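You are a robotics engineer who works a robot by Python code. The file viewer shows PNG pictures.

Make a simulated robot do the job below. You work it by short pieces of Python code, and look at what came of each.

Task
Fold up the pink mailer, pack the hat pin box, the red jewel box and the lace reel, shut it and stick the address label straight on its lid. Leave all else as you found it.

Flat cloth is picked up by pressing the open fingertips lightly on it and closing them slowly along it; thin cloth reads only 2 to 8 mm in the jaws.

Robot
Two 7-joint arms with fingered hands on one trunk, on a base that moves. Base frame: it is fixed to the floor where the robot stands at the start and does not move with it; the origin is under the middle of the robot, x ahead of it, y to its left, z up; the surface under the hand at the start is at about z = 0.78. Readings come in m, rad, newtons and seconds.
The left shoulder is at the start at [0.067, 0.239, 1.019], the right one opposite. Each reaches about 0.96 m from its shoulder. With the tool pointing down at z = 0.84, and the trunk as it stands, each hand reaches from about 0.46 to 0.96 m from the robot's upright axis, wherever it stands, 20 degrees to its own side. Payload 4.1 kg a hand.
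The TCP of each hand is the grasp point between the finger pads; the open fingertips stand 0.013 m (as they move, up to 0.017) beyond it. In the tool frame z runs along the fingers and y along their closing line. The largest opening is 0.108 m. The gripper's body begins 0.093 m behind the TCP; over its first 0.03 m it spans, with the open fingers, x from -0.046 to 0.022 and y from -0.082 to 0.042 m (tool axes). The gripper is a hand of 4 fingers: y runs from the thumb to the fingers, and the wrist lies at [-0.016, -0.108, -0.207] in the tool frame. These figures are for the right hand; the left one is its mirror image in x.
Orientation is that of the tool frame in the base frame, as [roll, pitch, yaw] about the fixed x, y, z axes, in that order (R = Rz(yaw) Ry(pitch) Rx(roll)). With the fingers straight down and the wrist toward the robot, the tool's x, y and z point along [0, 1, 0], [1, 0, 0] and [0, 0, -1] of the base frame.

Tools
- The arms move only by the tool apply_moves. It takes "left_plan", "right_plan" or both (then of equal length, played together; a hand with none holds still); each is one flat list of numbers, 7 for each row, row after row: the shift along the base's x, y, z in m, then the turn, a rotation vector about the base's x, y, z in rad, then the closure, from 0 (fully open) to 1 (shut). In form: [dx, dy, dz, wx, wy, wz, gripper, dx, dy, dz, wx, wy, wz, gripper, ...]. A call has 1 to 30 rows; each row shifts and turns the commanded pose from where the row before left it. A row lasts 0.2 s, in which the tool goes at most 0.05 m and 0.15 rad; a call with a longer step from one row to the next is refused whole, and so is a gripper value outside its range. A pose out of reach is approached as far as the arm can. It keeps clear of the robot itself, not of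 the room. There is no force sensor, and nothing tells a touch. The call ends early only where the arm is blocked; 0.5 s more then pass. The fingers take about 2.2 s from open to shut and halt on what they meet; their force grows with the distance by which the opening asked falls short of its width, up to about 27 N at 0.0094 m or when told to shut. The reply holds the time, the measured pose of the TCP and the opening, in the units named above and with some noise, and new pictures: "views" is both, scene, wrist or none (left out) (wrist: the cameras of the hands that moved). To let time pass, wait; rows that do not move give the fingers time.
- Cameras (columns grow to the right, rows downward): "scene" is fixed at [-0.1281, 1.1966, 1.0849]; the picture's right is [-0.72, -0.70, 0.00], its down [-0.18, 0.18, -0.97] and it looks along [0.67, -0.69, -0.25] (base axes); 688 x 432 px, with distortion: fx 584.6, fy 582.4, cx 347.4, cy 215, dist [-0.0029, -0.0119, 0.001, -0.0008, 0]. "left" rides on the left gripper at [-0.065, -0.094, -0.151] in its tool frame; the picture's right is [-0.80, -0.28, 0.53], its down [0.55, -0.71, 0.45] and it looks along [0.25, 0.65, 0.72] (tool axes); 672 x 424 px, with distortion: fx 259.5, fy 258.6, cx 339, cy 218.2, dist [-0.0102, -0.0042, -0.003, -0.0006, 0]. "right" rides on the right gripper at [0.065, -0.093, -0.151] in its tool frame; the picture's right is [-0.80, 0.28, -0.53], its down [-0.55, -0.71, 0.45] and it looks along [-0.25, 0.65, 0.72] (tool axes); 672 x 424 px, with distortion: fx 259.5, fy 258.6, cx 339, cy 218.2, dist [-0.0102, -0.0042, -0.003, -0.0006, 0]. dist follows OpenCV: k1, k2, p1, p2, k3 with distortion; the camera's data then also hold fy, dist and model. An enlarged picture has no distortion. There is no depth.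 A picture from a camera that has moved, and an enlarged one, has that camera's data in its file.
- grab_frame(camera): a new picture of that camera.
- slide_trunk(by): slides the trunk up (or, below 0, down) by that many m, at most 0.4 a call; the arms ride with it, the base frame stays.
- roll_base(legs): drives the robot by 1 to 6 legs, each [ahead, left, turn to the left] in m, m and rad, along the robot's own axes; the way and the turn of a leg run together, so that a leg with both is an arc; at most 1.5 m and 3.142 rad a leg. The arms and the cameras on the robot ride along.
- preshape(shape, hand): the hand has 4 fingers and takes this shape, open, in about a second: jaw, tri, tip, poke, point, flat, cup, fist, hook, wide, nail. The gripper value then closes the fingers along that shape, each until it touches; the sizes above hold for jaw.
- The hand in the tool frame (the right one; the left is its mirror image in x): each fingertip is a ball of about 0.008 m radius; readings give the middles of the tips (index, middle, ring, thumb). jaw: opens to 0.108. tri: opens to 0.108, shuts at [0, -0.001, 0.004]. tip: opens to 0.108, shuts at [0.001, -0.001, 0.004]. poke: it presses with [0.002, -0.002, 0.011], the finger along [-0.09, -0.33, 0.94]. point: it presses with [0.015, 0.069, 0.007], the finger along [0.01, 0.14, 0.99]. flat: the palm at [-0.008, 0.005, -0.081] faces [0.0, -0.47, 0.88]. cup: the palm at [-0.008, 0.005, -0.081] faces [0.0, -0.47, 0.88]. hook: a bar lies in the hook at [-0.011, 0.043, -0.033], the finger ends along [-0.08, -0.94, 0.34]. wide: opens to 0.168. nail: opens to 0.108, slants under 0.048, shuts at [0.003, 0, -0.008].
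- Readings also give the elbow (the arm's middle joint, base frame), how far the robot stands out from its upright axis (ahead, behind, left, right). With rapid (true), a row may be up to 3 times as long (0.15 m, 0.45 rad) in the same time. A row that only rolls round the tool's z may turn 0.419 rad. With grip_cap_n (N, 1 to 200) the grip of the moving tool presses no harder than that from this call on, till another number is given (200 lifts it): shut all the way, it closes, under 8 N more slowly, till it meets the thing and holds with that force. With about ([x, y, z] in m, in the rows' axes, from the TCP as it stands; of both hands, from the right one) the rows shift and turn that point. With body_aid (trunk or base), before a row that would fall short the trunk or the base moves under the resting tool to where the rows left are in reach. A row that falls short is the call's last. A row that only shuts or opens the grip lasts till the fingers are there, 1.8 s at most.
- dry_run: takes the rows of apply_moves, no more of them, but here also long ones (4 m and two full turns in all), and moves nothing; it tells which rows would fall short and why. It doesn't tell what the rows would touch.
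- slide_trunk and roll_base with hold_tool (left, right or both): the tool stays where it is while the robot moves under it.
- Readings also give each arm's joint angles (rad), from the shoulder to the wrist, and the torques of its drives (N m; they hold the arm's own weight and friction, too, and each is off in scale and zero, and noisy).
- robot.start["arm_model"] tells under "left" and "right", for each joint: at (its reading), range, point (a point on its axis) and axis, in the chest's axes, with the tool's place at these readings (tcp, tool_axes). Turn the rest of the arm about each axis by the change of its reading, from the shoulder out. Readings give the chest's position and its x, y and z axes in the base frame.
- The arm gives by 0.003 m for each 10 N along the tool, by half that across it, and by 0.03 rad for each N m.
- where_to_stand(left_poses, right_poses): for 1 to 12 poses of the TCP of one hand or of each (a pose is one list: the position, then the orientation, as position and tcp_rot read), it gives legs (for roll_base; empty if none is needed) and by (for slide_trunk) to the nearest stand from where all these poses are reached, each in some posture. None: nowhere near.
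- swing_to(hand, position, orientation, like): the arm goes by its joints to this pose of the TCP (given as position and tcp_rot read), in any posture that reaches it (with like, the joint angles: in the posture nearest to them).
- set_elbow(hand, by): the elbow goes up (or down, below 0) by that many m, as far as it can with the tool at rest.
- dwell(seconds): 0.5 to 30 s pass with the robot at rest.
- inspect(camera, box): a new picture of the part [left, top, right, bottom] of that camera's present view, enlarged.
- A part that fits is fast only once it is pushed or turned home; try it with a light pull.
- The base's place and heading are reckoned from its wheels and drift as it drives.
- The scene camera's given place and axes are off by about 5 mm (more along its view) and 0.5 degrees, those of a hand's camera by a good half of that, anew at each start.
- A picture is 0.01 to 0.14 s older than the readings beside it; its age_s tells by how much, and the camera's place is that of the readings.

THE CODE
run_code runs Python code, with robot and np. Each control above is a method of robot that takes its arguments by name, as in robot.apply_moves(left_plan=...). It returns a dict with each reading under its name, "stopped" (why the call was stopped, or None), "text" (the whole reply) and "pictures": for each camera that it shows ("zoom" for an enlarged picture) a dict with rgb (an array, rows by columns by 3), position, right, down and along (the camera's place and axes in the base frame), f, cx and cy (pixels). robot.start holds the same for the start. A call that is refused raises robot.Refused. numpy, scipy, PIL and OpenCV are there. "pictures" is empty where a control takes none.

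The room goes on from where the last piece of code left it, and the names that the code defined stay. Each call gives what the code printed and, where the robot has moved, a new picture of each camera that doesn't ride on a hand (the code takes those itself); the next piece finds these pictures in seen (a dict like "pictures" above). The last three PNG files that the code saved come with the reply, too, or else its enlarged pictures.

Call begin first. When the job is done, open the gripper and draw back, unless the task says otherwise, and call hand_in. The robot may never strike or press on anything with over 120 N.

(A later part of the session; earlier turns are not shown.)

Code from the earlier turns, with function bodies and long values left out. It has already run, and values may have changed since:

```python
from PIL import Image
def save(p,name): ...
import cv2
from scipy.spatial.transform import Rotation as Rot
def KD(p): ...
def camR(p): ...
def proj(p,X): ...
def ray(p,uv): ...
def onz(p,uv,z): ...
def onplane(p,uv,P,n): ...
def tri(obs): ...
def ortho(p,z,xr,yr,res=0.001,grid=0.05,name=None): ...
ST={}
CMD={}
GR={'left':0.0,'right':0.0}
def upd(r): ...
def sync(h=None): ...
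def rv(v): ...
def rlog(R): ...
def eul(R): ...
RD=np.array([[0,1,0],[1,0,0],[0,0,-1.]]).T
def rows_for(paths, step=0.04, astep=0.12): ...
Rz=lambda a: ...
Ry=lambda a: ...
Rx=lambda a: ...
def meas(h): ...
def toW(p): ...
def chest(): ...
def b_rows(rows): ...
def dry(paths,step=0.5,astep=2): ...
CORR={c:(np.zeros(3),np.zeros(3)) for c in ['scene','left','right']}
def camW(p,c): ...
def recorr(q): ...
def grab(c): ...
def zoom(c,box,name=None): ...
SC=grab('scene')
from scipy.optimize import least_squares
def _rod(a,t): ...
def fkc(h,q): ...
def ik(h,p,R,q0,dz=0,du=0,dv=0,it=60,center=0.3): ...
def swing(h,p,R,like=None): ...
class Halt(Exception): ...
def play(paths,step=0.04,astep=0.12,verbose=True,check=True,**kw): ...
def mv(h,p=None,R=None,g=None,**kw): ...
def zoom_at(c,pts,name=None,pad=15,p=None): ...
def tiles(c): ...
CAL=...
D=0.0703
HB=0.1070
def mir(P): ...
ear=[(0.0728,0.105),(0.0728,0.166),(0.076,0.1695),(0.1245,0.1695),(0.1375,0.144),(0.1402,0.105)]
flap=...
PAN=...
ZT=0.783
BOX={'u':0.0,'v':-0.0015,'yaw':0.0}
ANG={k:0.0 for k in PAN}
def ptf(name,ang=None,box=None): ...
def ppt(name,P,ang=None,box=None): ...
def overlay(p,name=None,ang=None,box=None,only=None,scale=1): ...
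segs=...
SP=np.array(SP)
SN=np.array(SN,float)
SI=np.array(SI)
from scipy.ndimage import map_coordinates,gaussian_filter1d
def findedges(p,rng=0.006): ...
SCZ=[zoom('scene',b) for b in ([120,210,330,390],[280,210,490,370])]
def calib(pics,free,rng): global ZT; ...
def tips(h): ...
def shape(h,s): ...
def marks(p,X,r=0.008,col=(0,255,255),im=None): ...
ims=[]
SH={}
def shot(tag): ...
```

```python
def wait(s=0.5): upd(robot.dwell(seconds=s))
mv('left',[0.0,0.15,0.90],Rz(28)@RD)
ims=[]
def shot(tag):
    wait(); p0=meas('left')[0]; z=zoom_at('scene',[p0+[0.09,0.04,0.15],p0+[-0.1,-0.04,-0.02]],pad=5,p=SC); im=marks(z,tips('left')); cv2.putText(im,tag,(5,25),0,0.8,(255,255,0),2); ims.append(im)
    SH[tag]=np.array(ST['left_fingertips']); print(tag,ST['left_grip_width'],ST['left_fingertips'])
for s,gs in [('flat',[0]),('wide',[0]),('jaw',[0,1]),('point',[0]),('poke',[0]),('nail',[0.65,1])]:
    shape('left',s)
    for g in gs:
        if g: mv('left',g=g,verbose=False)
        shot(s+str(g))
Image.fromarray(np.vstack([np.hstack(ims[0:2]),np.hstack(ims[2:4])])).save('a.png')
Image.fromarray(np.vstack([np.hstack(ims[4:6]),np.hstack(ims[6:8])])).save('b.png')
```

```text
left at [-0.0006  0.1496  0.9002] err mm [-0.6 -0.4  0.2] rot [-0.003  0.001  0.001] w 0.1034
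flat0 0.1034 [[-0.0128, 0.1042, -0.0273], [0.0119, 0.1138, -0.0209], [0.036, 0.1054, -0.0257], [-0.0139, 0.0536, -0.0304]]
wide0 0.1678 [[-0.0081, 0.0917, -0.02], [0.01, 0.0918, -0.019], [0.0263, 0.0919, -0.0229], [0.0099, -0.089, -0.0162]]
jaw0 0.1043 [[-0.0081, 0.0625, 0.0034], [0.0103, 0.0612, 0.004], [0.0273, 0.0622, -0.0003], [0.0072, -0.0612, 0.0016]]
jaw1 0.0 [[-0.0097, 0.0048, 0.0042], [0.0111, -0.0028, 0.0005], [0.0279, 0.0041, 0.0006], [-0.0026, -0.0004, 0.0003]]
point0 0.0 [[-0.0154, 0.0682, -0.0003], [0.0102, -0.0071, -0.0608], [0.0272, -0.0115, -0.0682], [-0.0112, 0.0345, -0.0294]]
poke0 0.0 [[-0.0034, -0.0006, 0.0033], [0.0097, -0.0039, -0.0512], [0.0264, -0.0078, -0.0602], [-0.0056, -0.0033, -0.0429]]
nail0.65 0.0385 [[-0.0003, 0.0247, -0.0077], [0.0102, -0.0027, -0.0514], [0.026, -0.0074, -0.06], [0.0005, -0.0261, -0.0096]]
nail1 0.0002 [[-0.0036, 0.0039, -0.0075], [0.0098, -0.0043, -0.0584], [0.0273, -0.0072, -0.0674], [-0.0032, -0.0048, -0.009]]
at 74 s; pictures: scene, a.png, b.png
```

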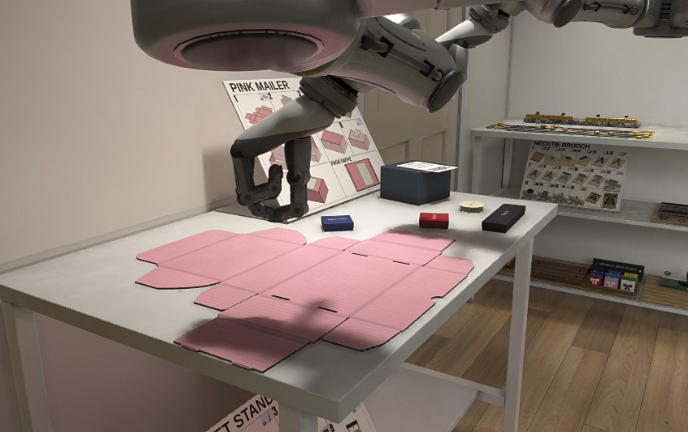

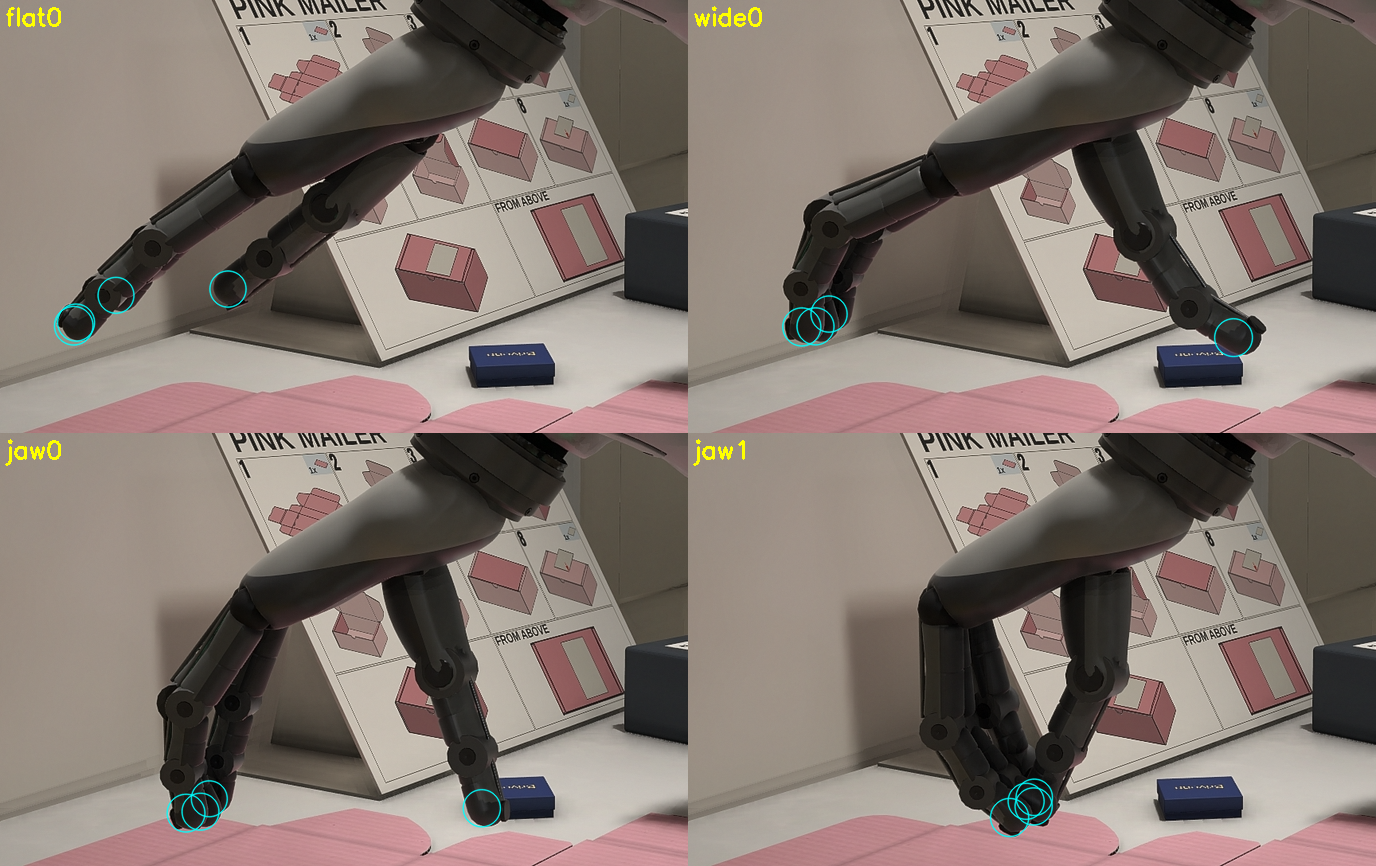

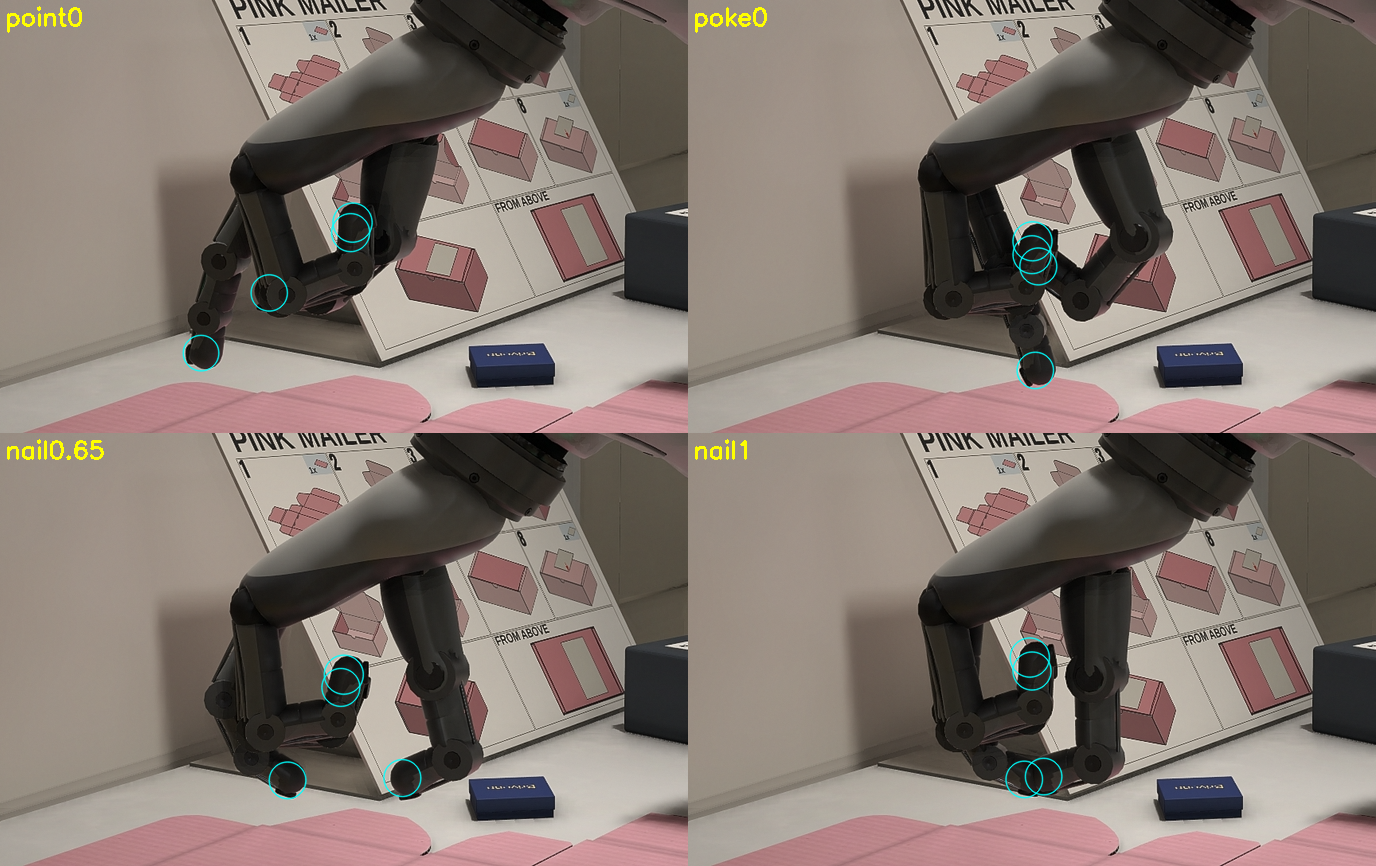

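```python
mv('left',[-0.09,0.2,0.83],Rz(25)@RD,0.58); wait()
print(ST['left_fingertips'],ST['left_grip_width'])
T=tips('left'); z=zoom_at('scene',[T[0]+[0.02,0,0.02],T[3]+[-0.03,0,-0.015]],pad=3,p=SC); Image.fromarray(cv2.resize(marks(z,T),None,fx=1.6,fy=1.6)).save('a.png')
z2=zoom_at('left',[T[0]+[0.02,0,0.02],T[3]+[-0.03,0,-0.015]],pad=20); Image.fromarray(marks(z2,T)).save('b.png')
print(z['f'],T,(T[3]-z['position'])@z['along'])
```

```text
left at [-0.091   0.2016  0.8335] err mm [-1.   1.6  3.5] rot [-0.001 -0.003  0.005] w 0.026
[[-0.0003, 0.0296, -0.007], [0.0087, -0.004, -0.0511], [0.0273, -0.0067, -0.0599], [0.002, -0.0307, -0.0092]] 0.0445
3832.4 [[-0.0639  0.2132  0.8406]
 [-0.0983  0.2073  0.8847]
 [-0.1085  0.2231  0.8935]
 [-0.1196  0.19    0.8428]] 0.5914588324184115
at 76 s; pictures: scene, a.png, b.png
```

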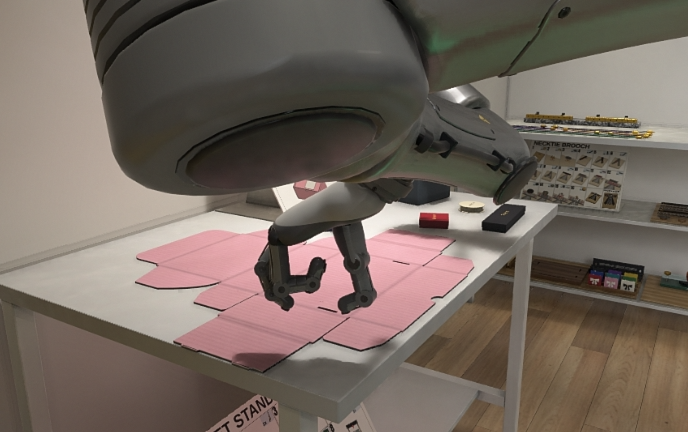

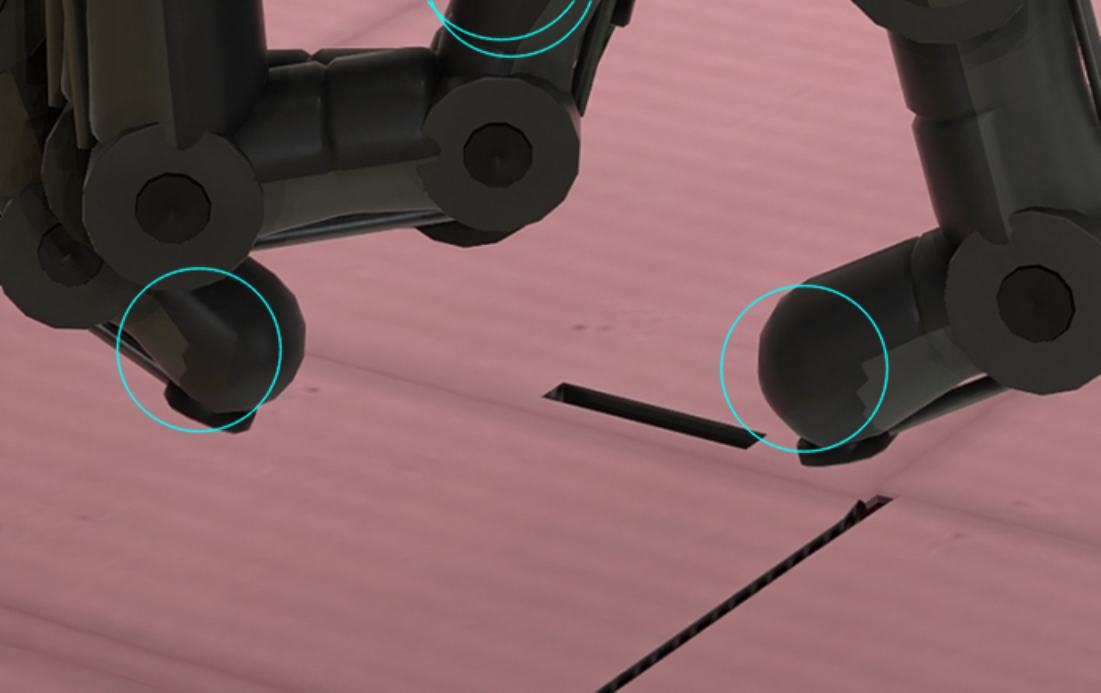

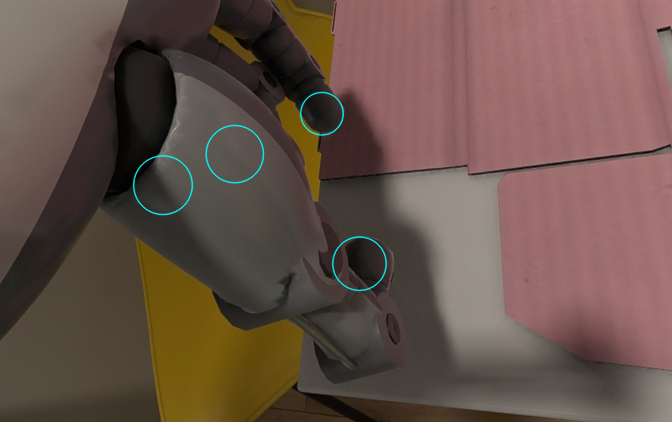

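```python
mv('left',[-0.09,0.22,0.90],Rz(0)@RD,verbose=False)
shape('right','jaw')
mv('right',[0.01,-0.055,0.86],Rz(70)@RD,0.45); wait(); print(ST['right_fingertips'],ST['right_grip_width'])
def descend(h,zs):
    for z in zs:
        p=CMD[h][0].copy(); p[2]=z; mv(h,p,step=0.015,verbose=False); 
        print('%.4f meas %.4f'%(z,meas(h)[0][2]),'tips z',tips(h)[:,2],'tq',ST[h+'_joint torques'])
descend('right',[0.81,0.803,0.800,0.798,0.796])
```

```text
right at [ 0.0104 -0.0543  0.8616] err mm [0.4 0.7 1.6] rot [ 0.005 -0.002 -0.008] w 0.0592
[[0.0082, 0.0374, 0.0043], [-0.0096, 0.0385, 0.004], [-0.0268, 0.0376, -0.0001], [-0.0034, -0.0366, 0.0027]] 0.0592
0.8100 meas 0.8118 tips z [0.8077 0.808  0.8121 0.8089] tq [20.66, 7.44, 10.01, 3.05, -1.15, 1.02, -0.03]
0.8030 meas 0.8046 tips z [0.8005 0.8008 0.8049 0.8017] tq [19.98, 6.63, 9.35, 2.43, -1.17, 1.01, -0.08]
0.8000 meas 0.8012 tips z [0.7971 0.7974 0.8015 0.7983] tq [20.99, 7.42, 9.75, 3.51, -1.22, 0.89, -0.07]
0.7980 meas 0.7996 tips z [0.7955 0.7958 0.7999 0.7967] tq [20.36, 7.21, 9.41, 3.45, -1.12, 0.97, 0.02]
0.7960 meas 0.7978 tips z [0.7937 0.794  0.7981 0.7949] tq [20.86, 7.37, 9.9, 3.27, -1.2, 1.03, -0.01]
at 86 s; pictures: scene
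```

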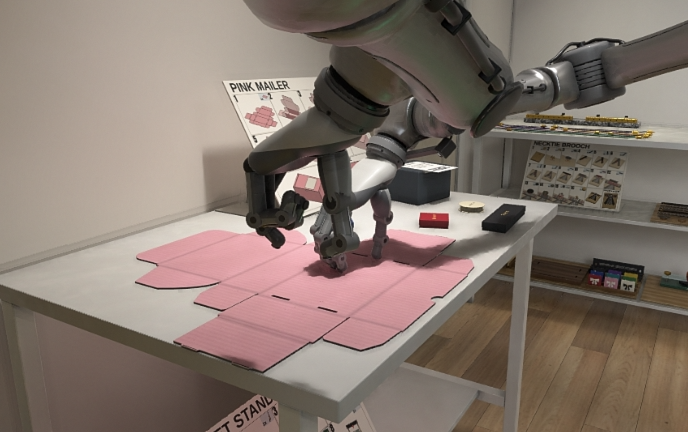

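```python
descend('right',[0.795,0.794,0.793,0.792,0.791,0.790]); print(ST['right_fingertips'])
```

```text
0.7950 meas 0.7976 tips z [0.7935 0.7938 0.7979 0.7947] tq [20.56, 6.65, 9.36, 2.66, -1.01, 0.95, -0.13]
0.7940 meas 0.7954 tips z [0.7913 0.7916 0.7957 0.7925] tq [21.34, 6.73, 9.43, 2.87, -1.04, 0.7, -0.07]
0.7930 meas 0.7953 tips z [0.7912 0.7915 0.7956 0.7925] tq [20.41, 6.78, 8.67, 2.48, -0.98, 0.83, -0.19]
0.7920 meas 0.7952 tips z [0.7911 0.7913 0.7956 0.7924] tq [18.87, 6.86, 7.57, 1.82, -1.09, 0.38, -0.07]
0.7910 meas 0.7961 tips z [0.792  0.7922 0.7965 0.7933] tq [18.43, 7.0, 6.38, 1.83, -1.0, 0.36, -0.16]
0.7900 meas 0.7961 tips z [0.7919 0.7922 0.7964 0.7934] tq [17.35, 6.45, 6.54, 1.47, -0.97, 0.26, -0.11]
[[0.0082, 0.0374, 0.0043], [-0.0101, 0.037, 0.0041], [-0.0268, 0.0376, -0.0001], [-0.0041, -0.0386, 0.0026]]
at 88 s; pictures: scene
```

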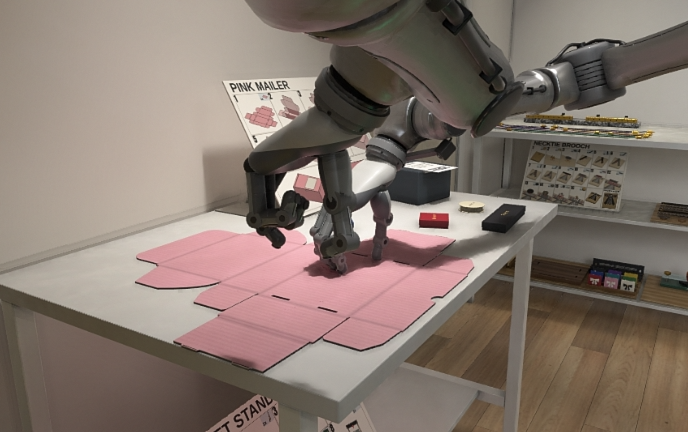

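```python
ZT=0.7835
p=CMD['right'][0]+[0.013,0,0]; mv('right',p,step=0.004)
def fitbox(pics,rng=0.008,use=None):
    obs=[(p,[o for o in findedges(p,rng) if use is None or SI[o[0]] in use]) for p in pics]; obs=[(p,o) for p,o in obs if len(o)>1]
    def res(x):
        BOX.update(u=x[0],v=x[1],yaw=x[2]*573); r=[]
        for p,o in obs:
            I=[i for i,_ in o]; X=onz(p,[u for _,u in o],ZT); n=np.c_[SN[I],np.zeros(len(I))]@Rz(BOX['yaw']).T
            r+=list(((X-ppt('base',SP[I]))*n).sum(1)*1e3)
        return np.array(r)
    s=least_squares(res,[BOX['u'],BOX['v'],BOX['yaw']/573],loss='cauchy',x_scale=0.001); r=res(s.x); print(len(r),'med',np.median(np.abs(r)),BOX)
BOX['u']+=0.008
z=[zoom('scene',b) for b in ([120,210,330,390],[280,210,490,370])]; fitbox(z,0.014); fitbox(z,0.007); overlay(z[0],'a.png');
```

```text
right at [ 0.0217 -0.0538  0.7965] err mm [-1.3  1.2  6.5] rot [ 0.006 -0.005 -0.009] w 0.0589
106 med 0.14943511747934948 {'u': np.float64(0.0015528025753168966), 'v': np.float64(-0.00400170974178733), 'yaw': np.float64(0.5754556468226136)}
110 med 0.15131517213395917 {'u': np.float64(0.0014770242909956485), 'v': np.float64(-0.003950496073741396), 'yaw': np.float64(0.5561717915033059)}
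at 89 s; pictures: scene, a.png
```

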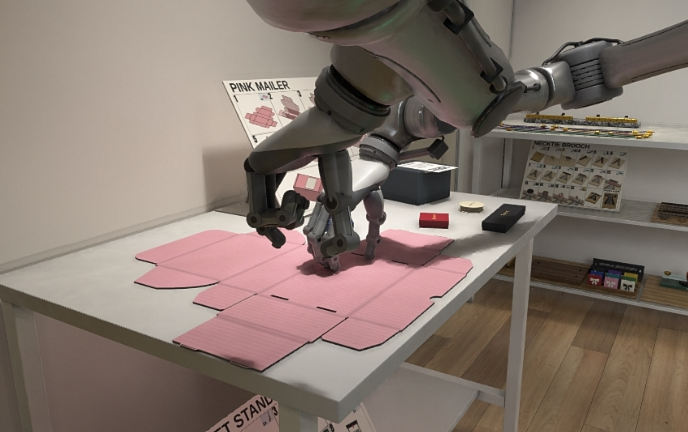

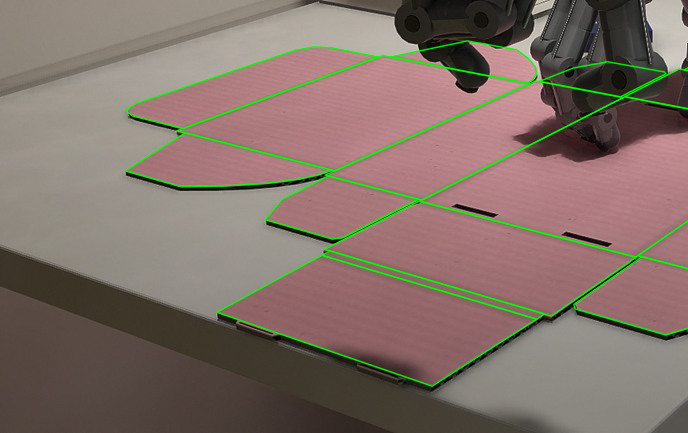

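```python
wait(); print(ST['right_fingertips'],tips('right'),ST['right_joint torques'])
p=CMD['right'][0]+[0.010,0,0]; mv('right',p,step=0.004); wait(); print(ST['right_fingertips'],tips('right'),ST['right_joint torques'])
def scz(): return [zoom('scene',b) for b in ([120,210,330,390],[280,210,490,370])]
z=scz(); fitbox(z,0.014); fitbox(z,0.007); zoom('scene',[280,190,420,290],'a.png');
```

```text
[[0.0082, 0.0374, 0.0043], [-0.0101, 0.037, 0.0041], [-0.0268, 0.0376, -0.0001], [-0.0041, -0.0386, 0.0026]] [[ 0.0272 -0.0159  0.7923]
 [ 0.0442 -0.0227  0.7926]
 [ 0.0601 -0.028   0.7968]
 [ 0.0121 -0.0914  0.7936]] [17.06, 7.58, 5.76, 0.3, -1.38, 0.24, -0.38]
right at [ 0.031  -0.0548  0.7956] err mm [-2.   0.2  5.6] rot [ 0.005 -0.004 -0.009] w 0.0595
[[0.0082, 0.0374, 0.0043], [-0.01, 0.0375, 0.0037], [-0.0268, 0.0376, -0.0001], [-0.004, -0.0366, 0.0027]] [[ 0.0366 -0.0165  0.7915]
 [ 0.0537 -0.0228  0.7921]
 [ 0.0695 -0.0286  0.796 ]
 [ 0.0221 -0.0901  0.7929]] [17.38, 7.36, 6.38, 0.73, -1.41, 0.09, -0.28]
109 med 0.2021420666691048 {'u': np.float64(0.00300170374206565), 'v': np.float64(-0.004121502900707916), 'yaw': np.float64(0.6572653287692857)}
110 med 0.2537585578567131 {'u': np.float64(0.0029226211819396632), 'v': np.float64(-0.004166433480186523), 'yaw': np.float64(0.6351749353226133)}
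at 91 s; pictures: scene, a.png
```

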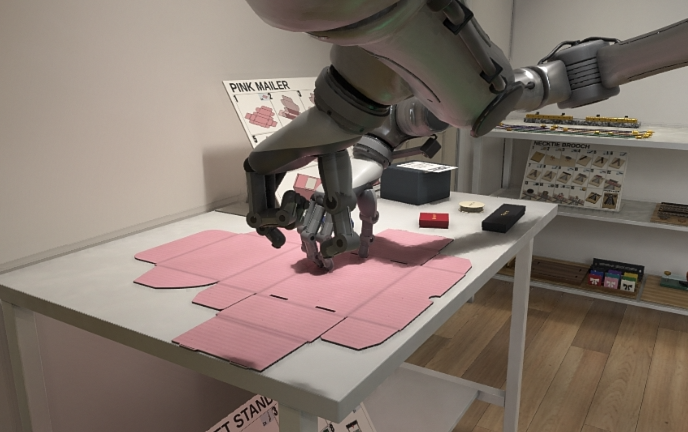

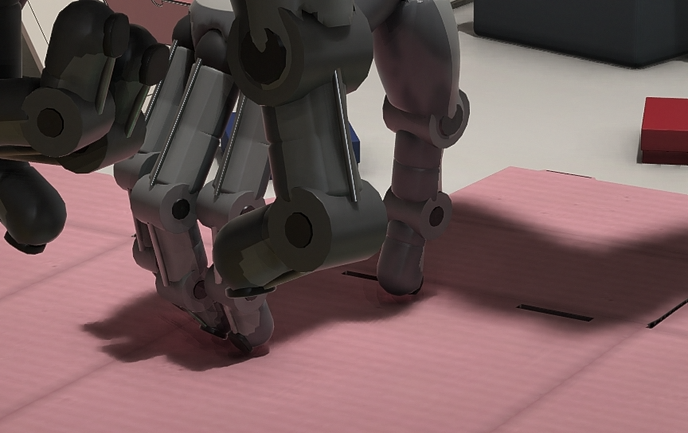

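```python
def resync(h,n=3):
    P=[];Rs=[]
    for i in range(n): wait(); p,R=meas(h); P.append(p); Rs.append(R)
    CMD[h]=(np.mean(P,0),Rot.from_matrix(Rs).mean().as_matrix())
def ft(h,i): return np.array(ST[h+'_fingertips'][i])
print(onz(recorr(CAL[1]),[(400,368),(600,290)],0.781), onz(recorr(CAL[1]),[(140,340),(165,410)],0.781))
resync('left')
TH=np.array([0.002,-0.0307,-0.0092])
R=Ry(-7)@RD
mv('left',np.array([-0.153,0.075,0.82])-R@TH,R); wait()
descend('left',[CMD['left'][0][2]-d for d in [0.02,0.025,0.028,0.030,0.032]])
print(tips('left'))
T=tips('left'); z=zoom_at('scene',[T[3]+[0.04,0,0.02],T[3]+[-0.03,0,-0.015]],pad=3,p=SC); Image.fromarray(marks(z,T)).save('a.png')
z2=zoom_at('left',[T[0]+[0.02,0,0.02],T[3]+[-0.03,0,-0.015]],pad=20); Image.fromarray(marks(z2,T)).save('b.png')
```

```text
[[-0.1556  0.1065  0.781 ]
 [-0.1536 -0.0003  0.781 ]] [[-0.092   0.2568  0.781 ]
 [-0.135   0.2556  0.781 ]]
left at [-0.1216  0.0728  0.8139] err mm [-0.1 -0.2 -0.7] rot [0.003 0.001 0.   ] w 0.0444
0.7946 meas 0.7934 tips z [0.8038 0.8437 0.8522 0.7989] tq [15.5, 3.72, 6.91, 3.48, -1.47, -0.14, -0.1]
0.7896 meas 0.7880 tips z [0.7984 0.8383 0.8468 0.7935] tq [15.46, 3.83, 6.95, 3.52, -1.45, -0.19, -0.1]
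0.7866 meas 0.7850 tips z [0.7954 0.8353 0.8438 0.7905] tq [15.45, 2.88, 7.05, 3.45, -1.53, -0.04, -0.12]
0.7846 meas 0.7828 tips z [0.7932 0.8331 0.8416 0.7881] tq [15.67, 3.95, 6.59, 4.16, -1.06, 0.02, -0.18]
0.7826 meas 0.7817 tips z [0.7921 0.832  0.8404 0.7879] tq [14.48, 3.55, 5.72, 2.82, -0.64, 0.22, -0.21]
[[-0.0915  0.0721  0.7921]
 [-0.13    0.0813  0.832 ]
 [-0.1336  0.0999  0.8404]
 [-0.1508  0.0732  0.7879]]
at 98 s; pictures: scene, a.png, b.png
```

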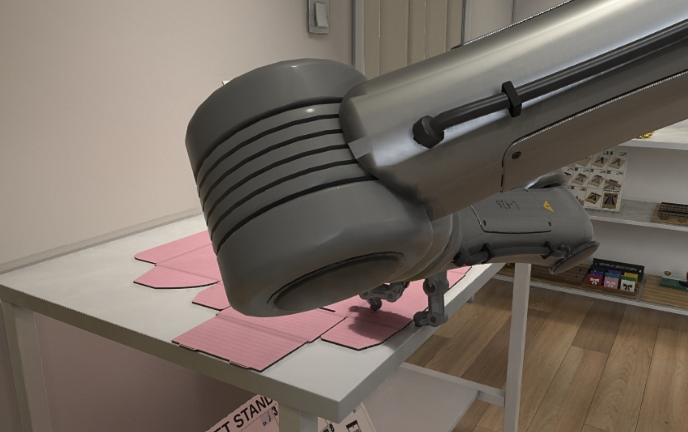

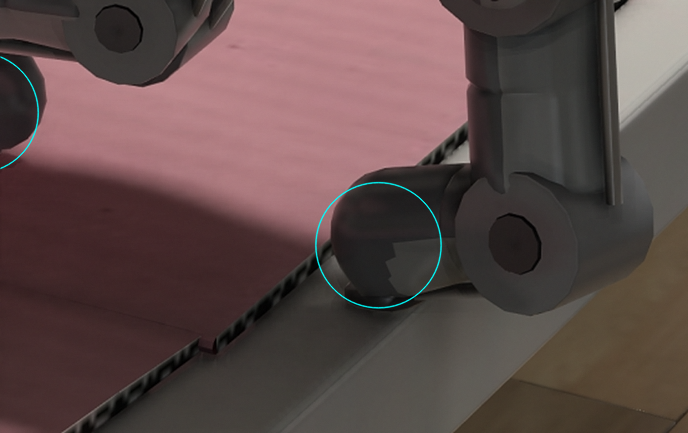

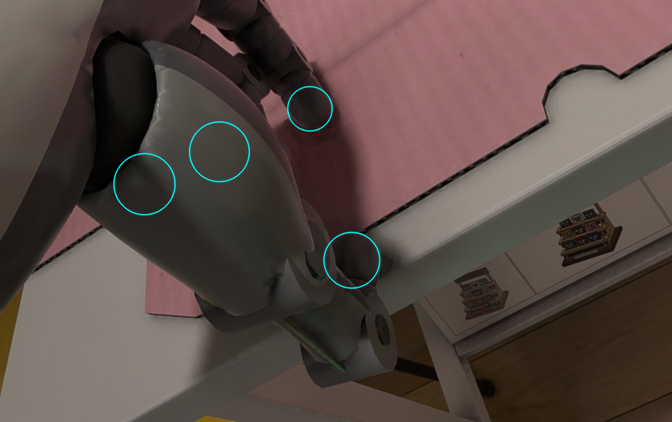

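```python
print('elbow',toW(ST['left_elbow']))
ims=[]
def near(h,i,c='scene',size=0.035):
    T=tips(h); z=zoom_at(c,[T[i]+[size,0,size*0.6],T[i]+[-size,0,-size*0.4],T[i]+[0,size,0],T[i]+[0,-size,0]],pad=3,p=SC if c=='scene' else None); return z
def sheet(ims,name,cols=2):
    ims=[cv2.resize(i,(688,432)) if i.shape[:2]!=(432,688) else i for i in ims]
    while len(ims)%cols: ims=ims+[np.zeros_like(ims[0])]
    Image.fromarray(np.vstack([np.hstack(ims[i:i+cols]) for i in range(0,len(ims),cols)])).save(name)
for k in range(4):
    mv('left',CMD['left'][0]+[0.003,0,0]); print(tips('left')[3],ST['left_joint torques']); ims.append(near('left',3)['rgb'])
sheet(ims,'a.png')
```

```text
elbow [-0.2529  0.4261  1.0198]
left at [-0.1173  0.0726  0.7844] err mm [ 1.1 -0.4  1.8] rot [-0.001  0.009 -0.004] w 0.0461
[-0.1495  0.0753  0.7901] [14.19, 3.57, 5.31, 2.18, -0.46, 0.09, -0.14]
left at [-0.1157  0.0716  0.7838] err mm [-0.3 -1.4  1.2] rot [-0.001  0.009 -0.004] w 0.0461
[-0.1479  0.0742  0.7895] [13.95, 4.02, 4.74, 1.72, -0.77, 0.08, -0.19]
left at [-0.1116  0.0711  0.7841] err mm [ 0.8 -1.9  1.5] rot [-0.001  0.009 -0.004] w 0.0465
[-0.1438  0.0737  0.7898] [14.79, 3.39, 5.34, 1.23, -1.01, -0.12, -0.03]
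left at [-0.1097  0.0713  0.783 ] err mm [-0.3 -1.7  0.4] rot [-0.001  0.009 -0.004] w 0.0459
[-0.1419  0.074   0.7887] [15.41, 4.16, 6.04, 1.8, -1.25, -0.29, -0.19]
at 101 s; pictures: scene, a.png
```

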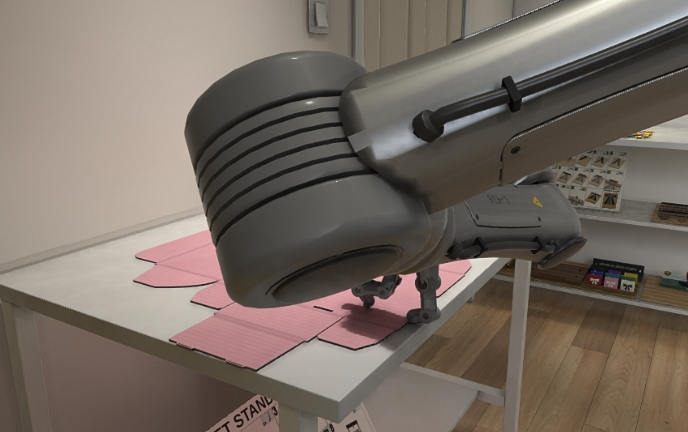

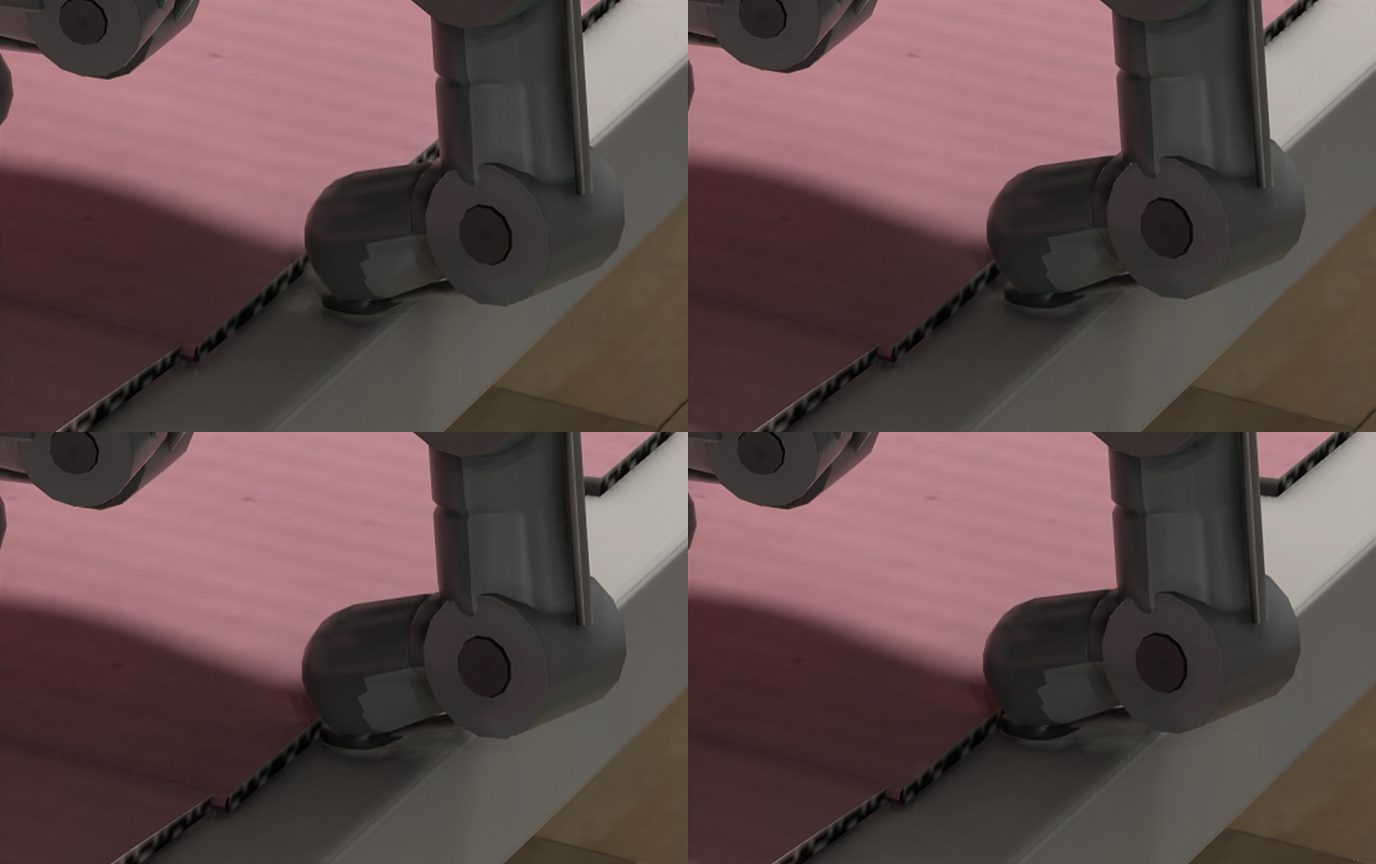

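```python
ims=[]
for d in [(0.002,0,0.002),(0.001,0,0.003),(0.001,0,0.004),(0.001,0,0.005)]:
    mv('left',CMD['left'][0]+d); print(tips('left')[3],ST['left_joint torques']); ims.append(near('left',3)['rgb'])
sheet(ims,'a.png')
```

```text
left at [-0.1072  0.0727  0.7848] err mm [ 0.2 -0.3  0.2] rot [-0.001  0.009 -0.004] w 0.0468
[-0.1392  0.0751  0.7899] [15.29, 3.88, 6.66, 2.09, -1.52, -0.22, -0.09]
left at [-0.1071  0.0739  0.7858] err mm [-0.6  0.9 -1.8] rot [ 0.     0.005 -0.002] w 0.0465
[-0.139   0.0763  0.7904] [16.96, 3.56, 8.11, 3.09, -2.03, -0.16, 0.01]
left at [-0.1029  0.0732  0.7898] err mm [ 2.5  0.2 -1.8] rot [-0.002  0.003 -0.003] w 0.0423
[-0.1323  0.0743  0.7953] [16.42, 3.49, 6.74, 3.26, -1.5, -0.15, -0.1]
left at [-0.1031  0.0721  0.7957] err mm [ 1.4 -0.9 -0.9] rot [ 0.     0.003 -0.002] w 0.0436
[-0.134   0.0727  0.801 ] [16.49, 3.62, 7.49, 3.65, -1.42, -0.08, -0.18]
at 104 s; pictures: scene, a.png
```

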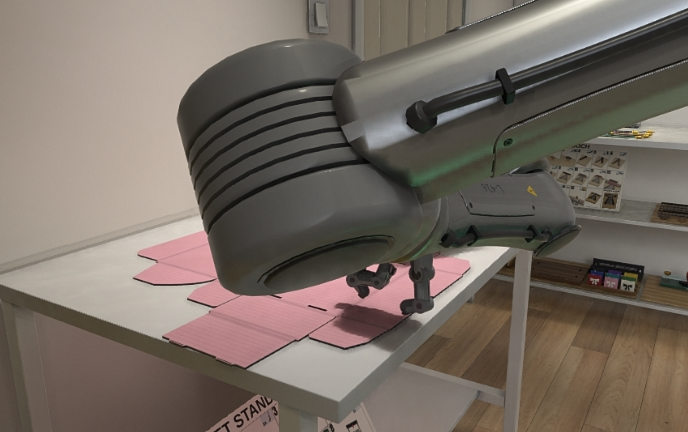

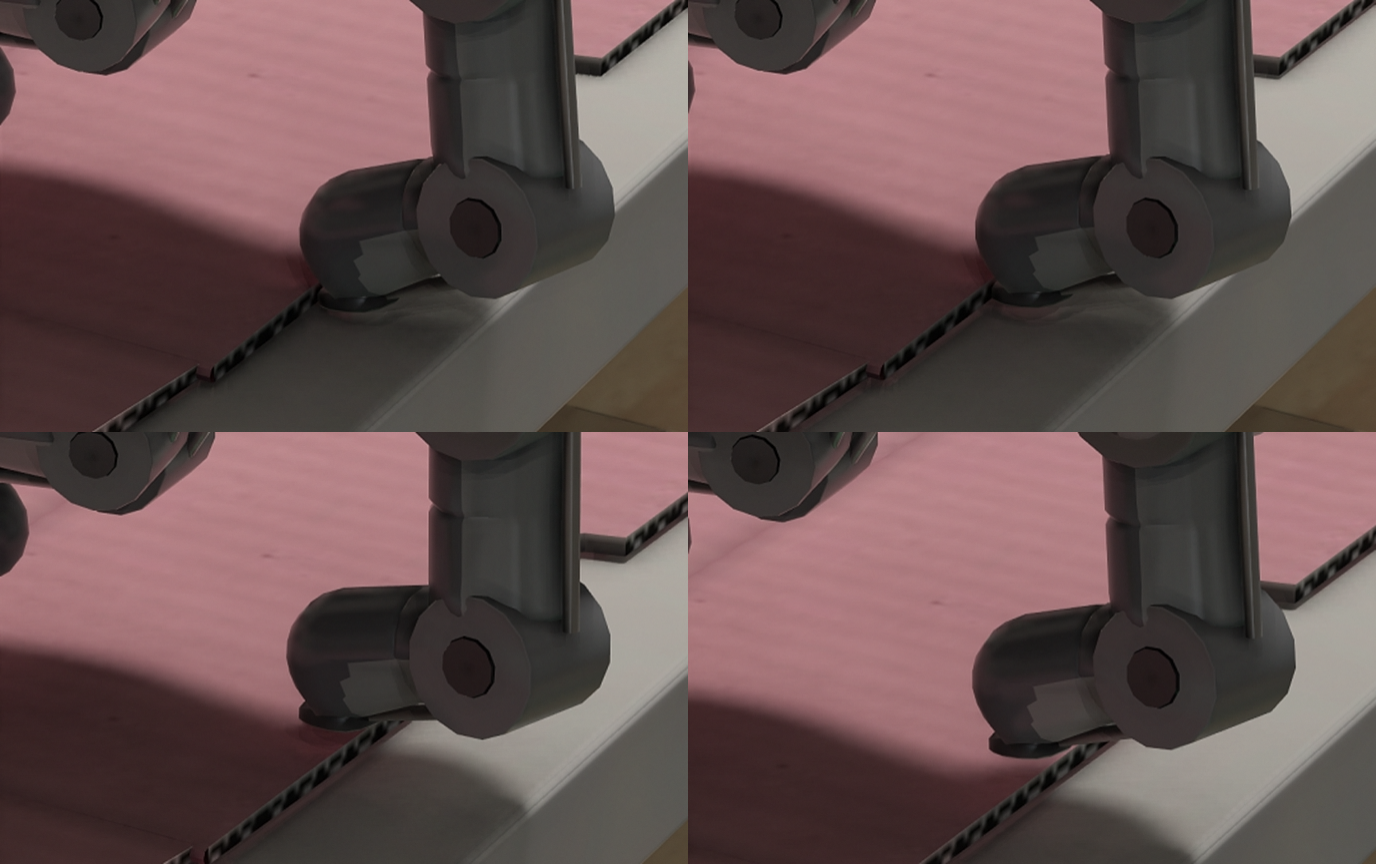

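```python
mv('left',[-0.06,0.2,0.93],RD)
z=scz(); fitbox(z,0.02); fitbox(z,0.01); fitbox(z,0.006); sheet([overlay(z[0]),overlay(z[1])],'a.png'); print(tips('right'),ST['right_joint torques'])
```

```text
left at [-0.0569  0.1969  0.9288] err mm [ 3.1 -3.1 -1.2] rot [ 0.     0.006 -0.005] w 0.0436
117 med 0.43271338645600416 {'u': np.float64(0.009091471628887932), 'v': np.float64(-0.003590949271137989), 'yaw': np.float64(-1.744455296984011)}
113 med 0.274307725766198 {'u': np.float64(0.009019535674429483), 'v': np.float64(-0.0034100656277753706), 'yaw': np.float64(-1.7781870893912903)}
112 med 0.27233770038569227 {'u': np.float64(0.009034834115616676), 'v': np.float64(-0.003390640868900882), 'yaw': np.float64(-1.7754465197658233)}
[[ 0.0397 -0.0174  0.7929]
 [ 0.0574 -0.0236  0.7925]
 [ 0.0736 -0.0296  0.7971]
 [ 0.0258 -0.0923  0.7936]] [17.44, 6.75, 5.3, 2.42, -0.53, -0.07, -0.16]
at 106 s; pictures: scene, a.png
```

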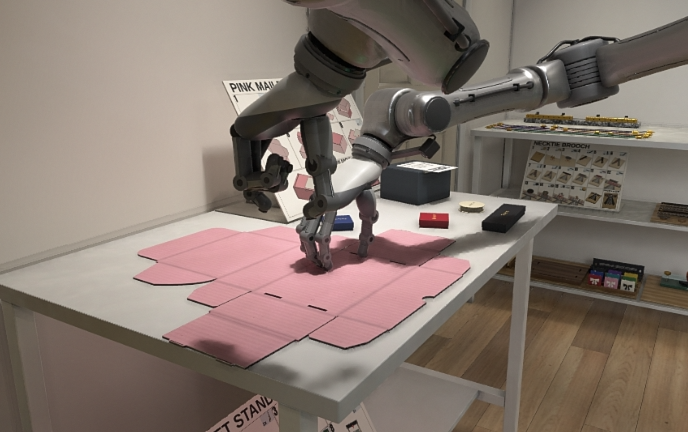

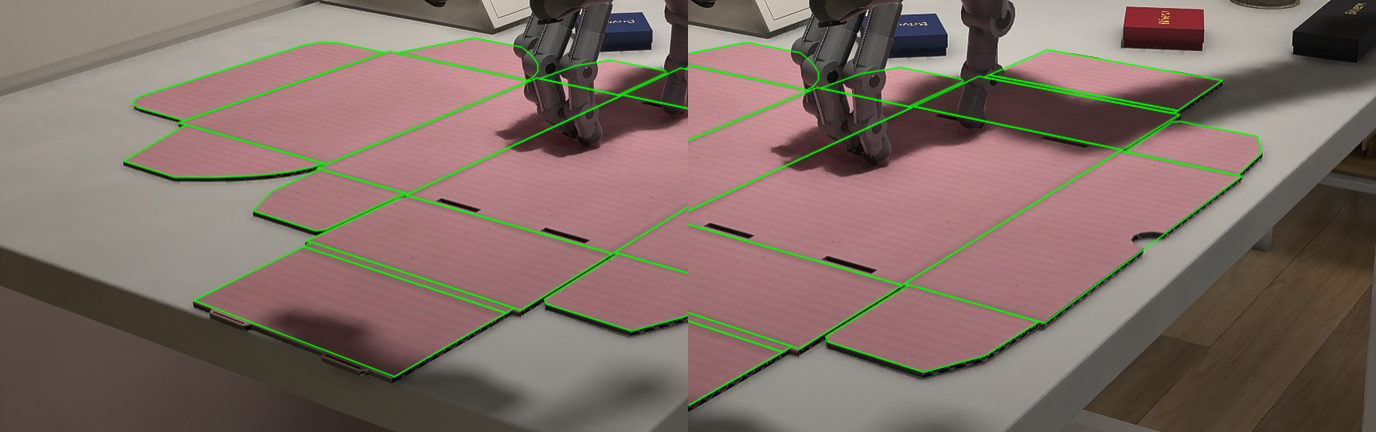

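```python
a=zoom('scene',[315,285,430,357]); b=zoom('scene',[155,305,270,377]); sheet([a['rgb'],b['rgb'],overlay(a),overlay(b)],'a.png')
```

```text
at 106 s; pictures: a.png
```

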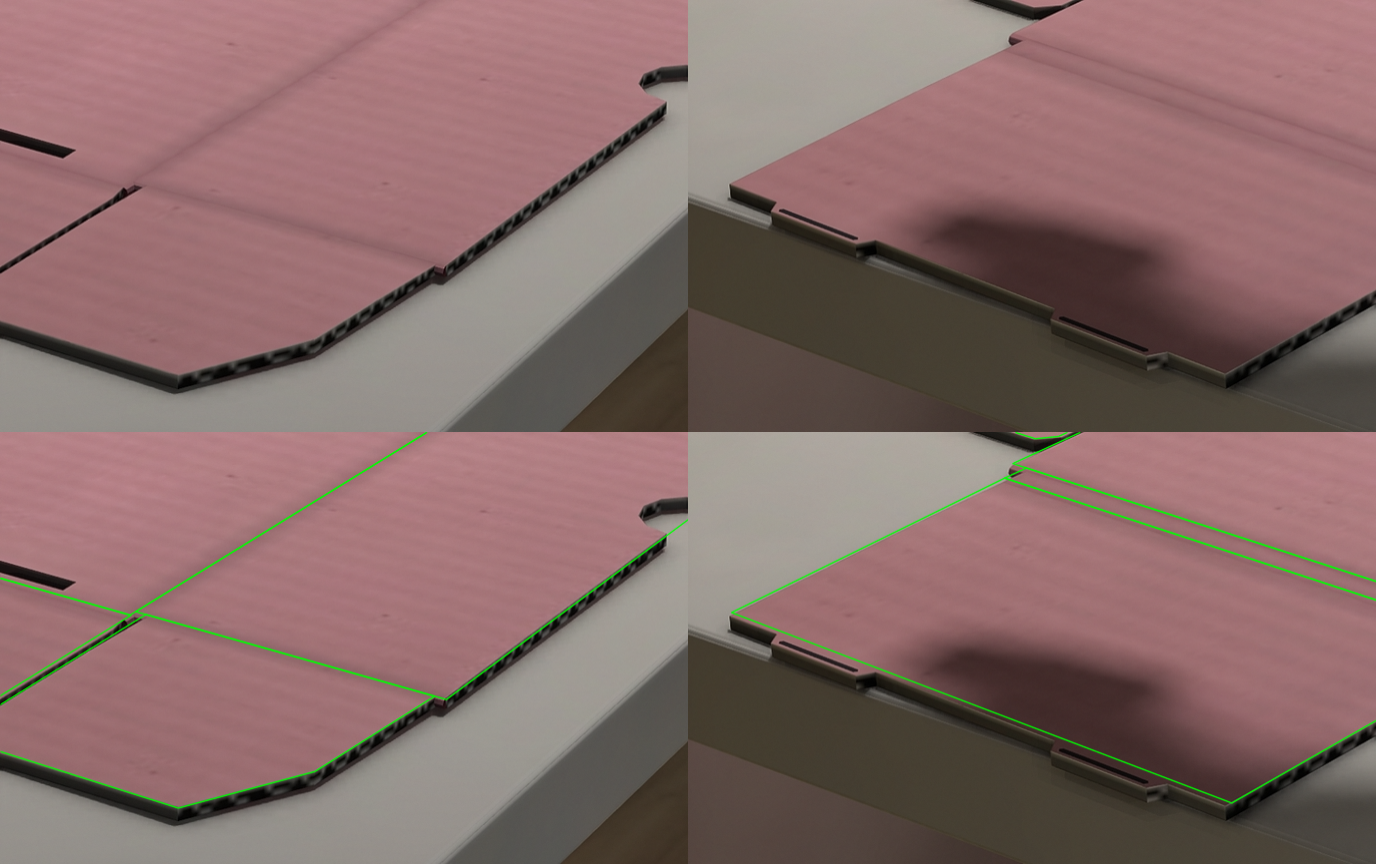

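```python
mv('right',CMD['right'][0]+[0,0,0.03],verbose=False); mv('right',g=0,verbose=False); resync('right')
Rr=Rz(88)@Ry(-1.0)@RD
mv('right',[0.02,-0.05,0.81],Rr); print(tips('right'))
descend('right',[0.798,0.792,0.786]); print(ST['right_fingertips'])
upd(robot.set_elbow(hand='left',by=0.12)); print(toW(ST['left_elbow']),ST['left_joint angles']); resync('left')
```

```text
right at [ 0.0218 -0.0496  0.8089] err mm [ 1.8  0.4 -1.1] rot [0.003 0.001 0.006] w 0.1074
[[ 0.0153  0.0066  0.8051]
 [ 0.0333  0.0114  0.8057]
 [ 0.0516  0.0116  0.8087]
 [ 0.0268 -0.1102  0.8051]]
0.7980 meas 0.7976 tips z [0.7938 0.7943 0.7974 0.7938] tq [22.28, 7.34, 9.1, 3.01, -0.67, 0.78, 0.02]
0.7920 meas 0.7949 tips z [0.7913 0.7919 0.795  0.7918] tq [20.1, 6.31, 8.23, 2.29, -0.5, 0.49, -0.09]
0.7860 meas 0.7937 tips z [0.7909 0.7922 0.7947 0.7907] tq [15.09, 5.68, 3.23, 1.12, -0.79, -0.53, -0.19]
[[0.0075, 0.0594, 0.0046], [-0.0085, 0.0615, 0.0036], [-0.028, 0.062, 0.0014], [-0.0076, -0.062, 0.0011]]
[-0.2954  0.4921  1.2918] [1.772, 1.222, -2.051, 2.354, 0.698, -0.995, 1.843]
at 116 s; pictures: scene
```

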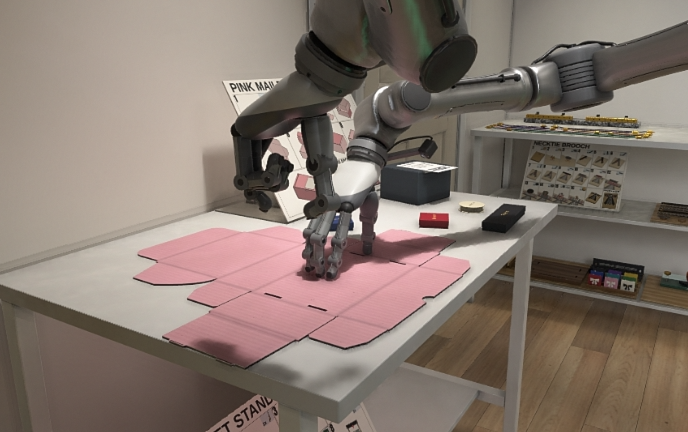

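```python
R=Ry(-6)@RD
play({'left':[(np.array([-0.143,0.07,0.84])-R@TH,R,None),(np.array([-0.143,0.07,0.80])-R@TH,R,None)]}); wait(); print(tips('left'))
descend('left',[CMD['left'][0][2]-d for d in [0.008,0.012]])
ims=[]
for k in range(4):
    mv('left',CMD['left'][0]+[0.0035,0,0]); print(tips('left')[3],ST['left_joint torques']); ims.append(near('left',3,size=0.025)['rgb'])
sheet(ims,'a.png')
```

```text
left at [-0.1129  0.0684  0.7916] err mm [-1.4  0.4 -2.5] rot [-0.001  0.005  0.   ] w 0.0437
[[-0.0841  0.0682  0.8016]
 [-0.1219  0.0772  0.8421]
 [-0.1255  0.0958  0.8506]
 [-0.1437  0.069   0.7977]]
0.7861 meas 0.7850 tips z [0.7949 0.8354 0.8439 0.791 ] tq [17.2, 3.39, 6.0, 2.1, -1.13, -0.39, -0.08]
0.7821 meas 0.7832 tips z [0.7931 0.8336 0.8421 0.79  ] tq [15.59, 2.57, 4.93, 1.74, -0.52, 0.09, -0.17]
left at [-0.1101  0.0691  0.7825] err mm [-2.1  1.1  0.4] rot [-0.004  0.007 -0.003] w 0.046
[-0.1443  0.0712  0.7879] [16.27, 3.71, 4.58, 1.15, -0.3, -0.16, -0.34]
left at [-0.1055  0.0676  0.7832] err mm [-1.  -0.4  1.1] rot [-0.004  0.014 -0.003] w 0.0465
[-0.1396  0.0698  0.7888] [14.53, 3.62, 3.49, -0.29, -0.38, -0.36, -0.22]
left at [-0.1021  0.0673  0.7839] err mm [-1.1 -0.7  1.8] rot [-0.004  0.014 -0.001] w 0.046
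[-0.1345  0.069   0.7894] [16.12, 3.39, 4.82, 0.18, -0.58, -0.4, -0.16]
left at [-0.1015  0.0684  0.7842] err mm [-4.   0.4  2.1] rot [-0.004  0.016 -0.003] w 0.0462
[-0.1353  0.0703  0.79  ] [16.41, 4.38, 4.65, -1.21, -0.36, -0.76, -0.32]
at 122 s; pictures: scene, a.png
```

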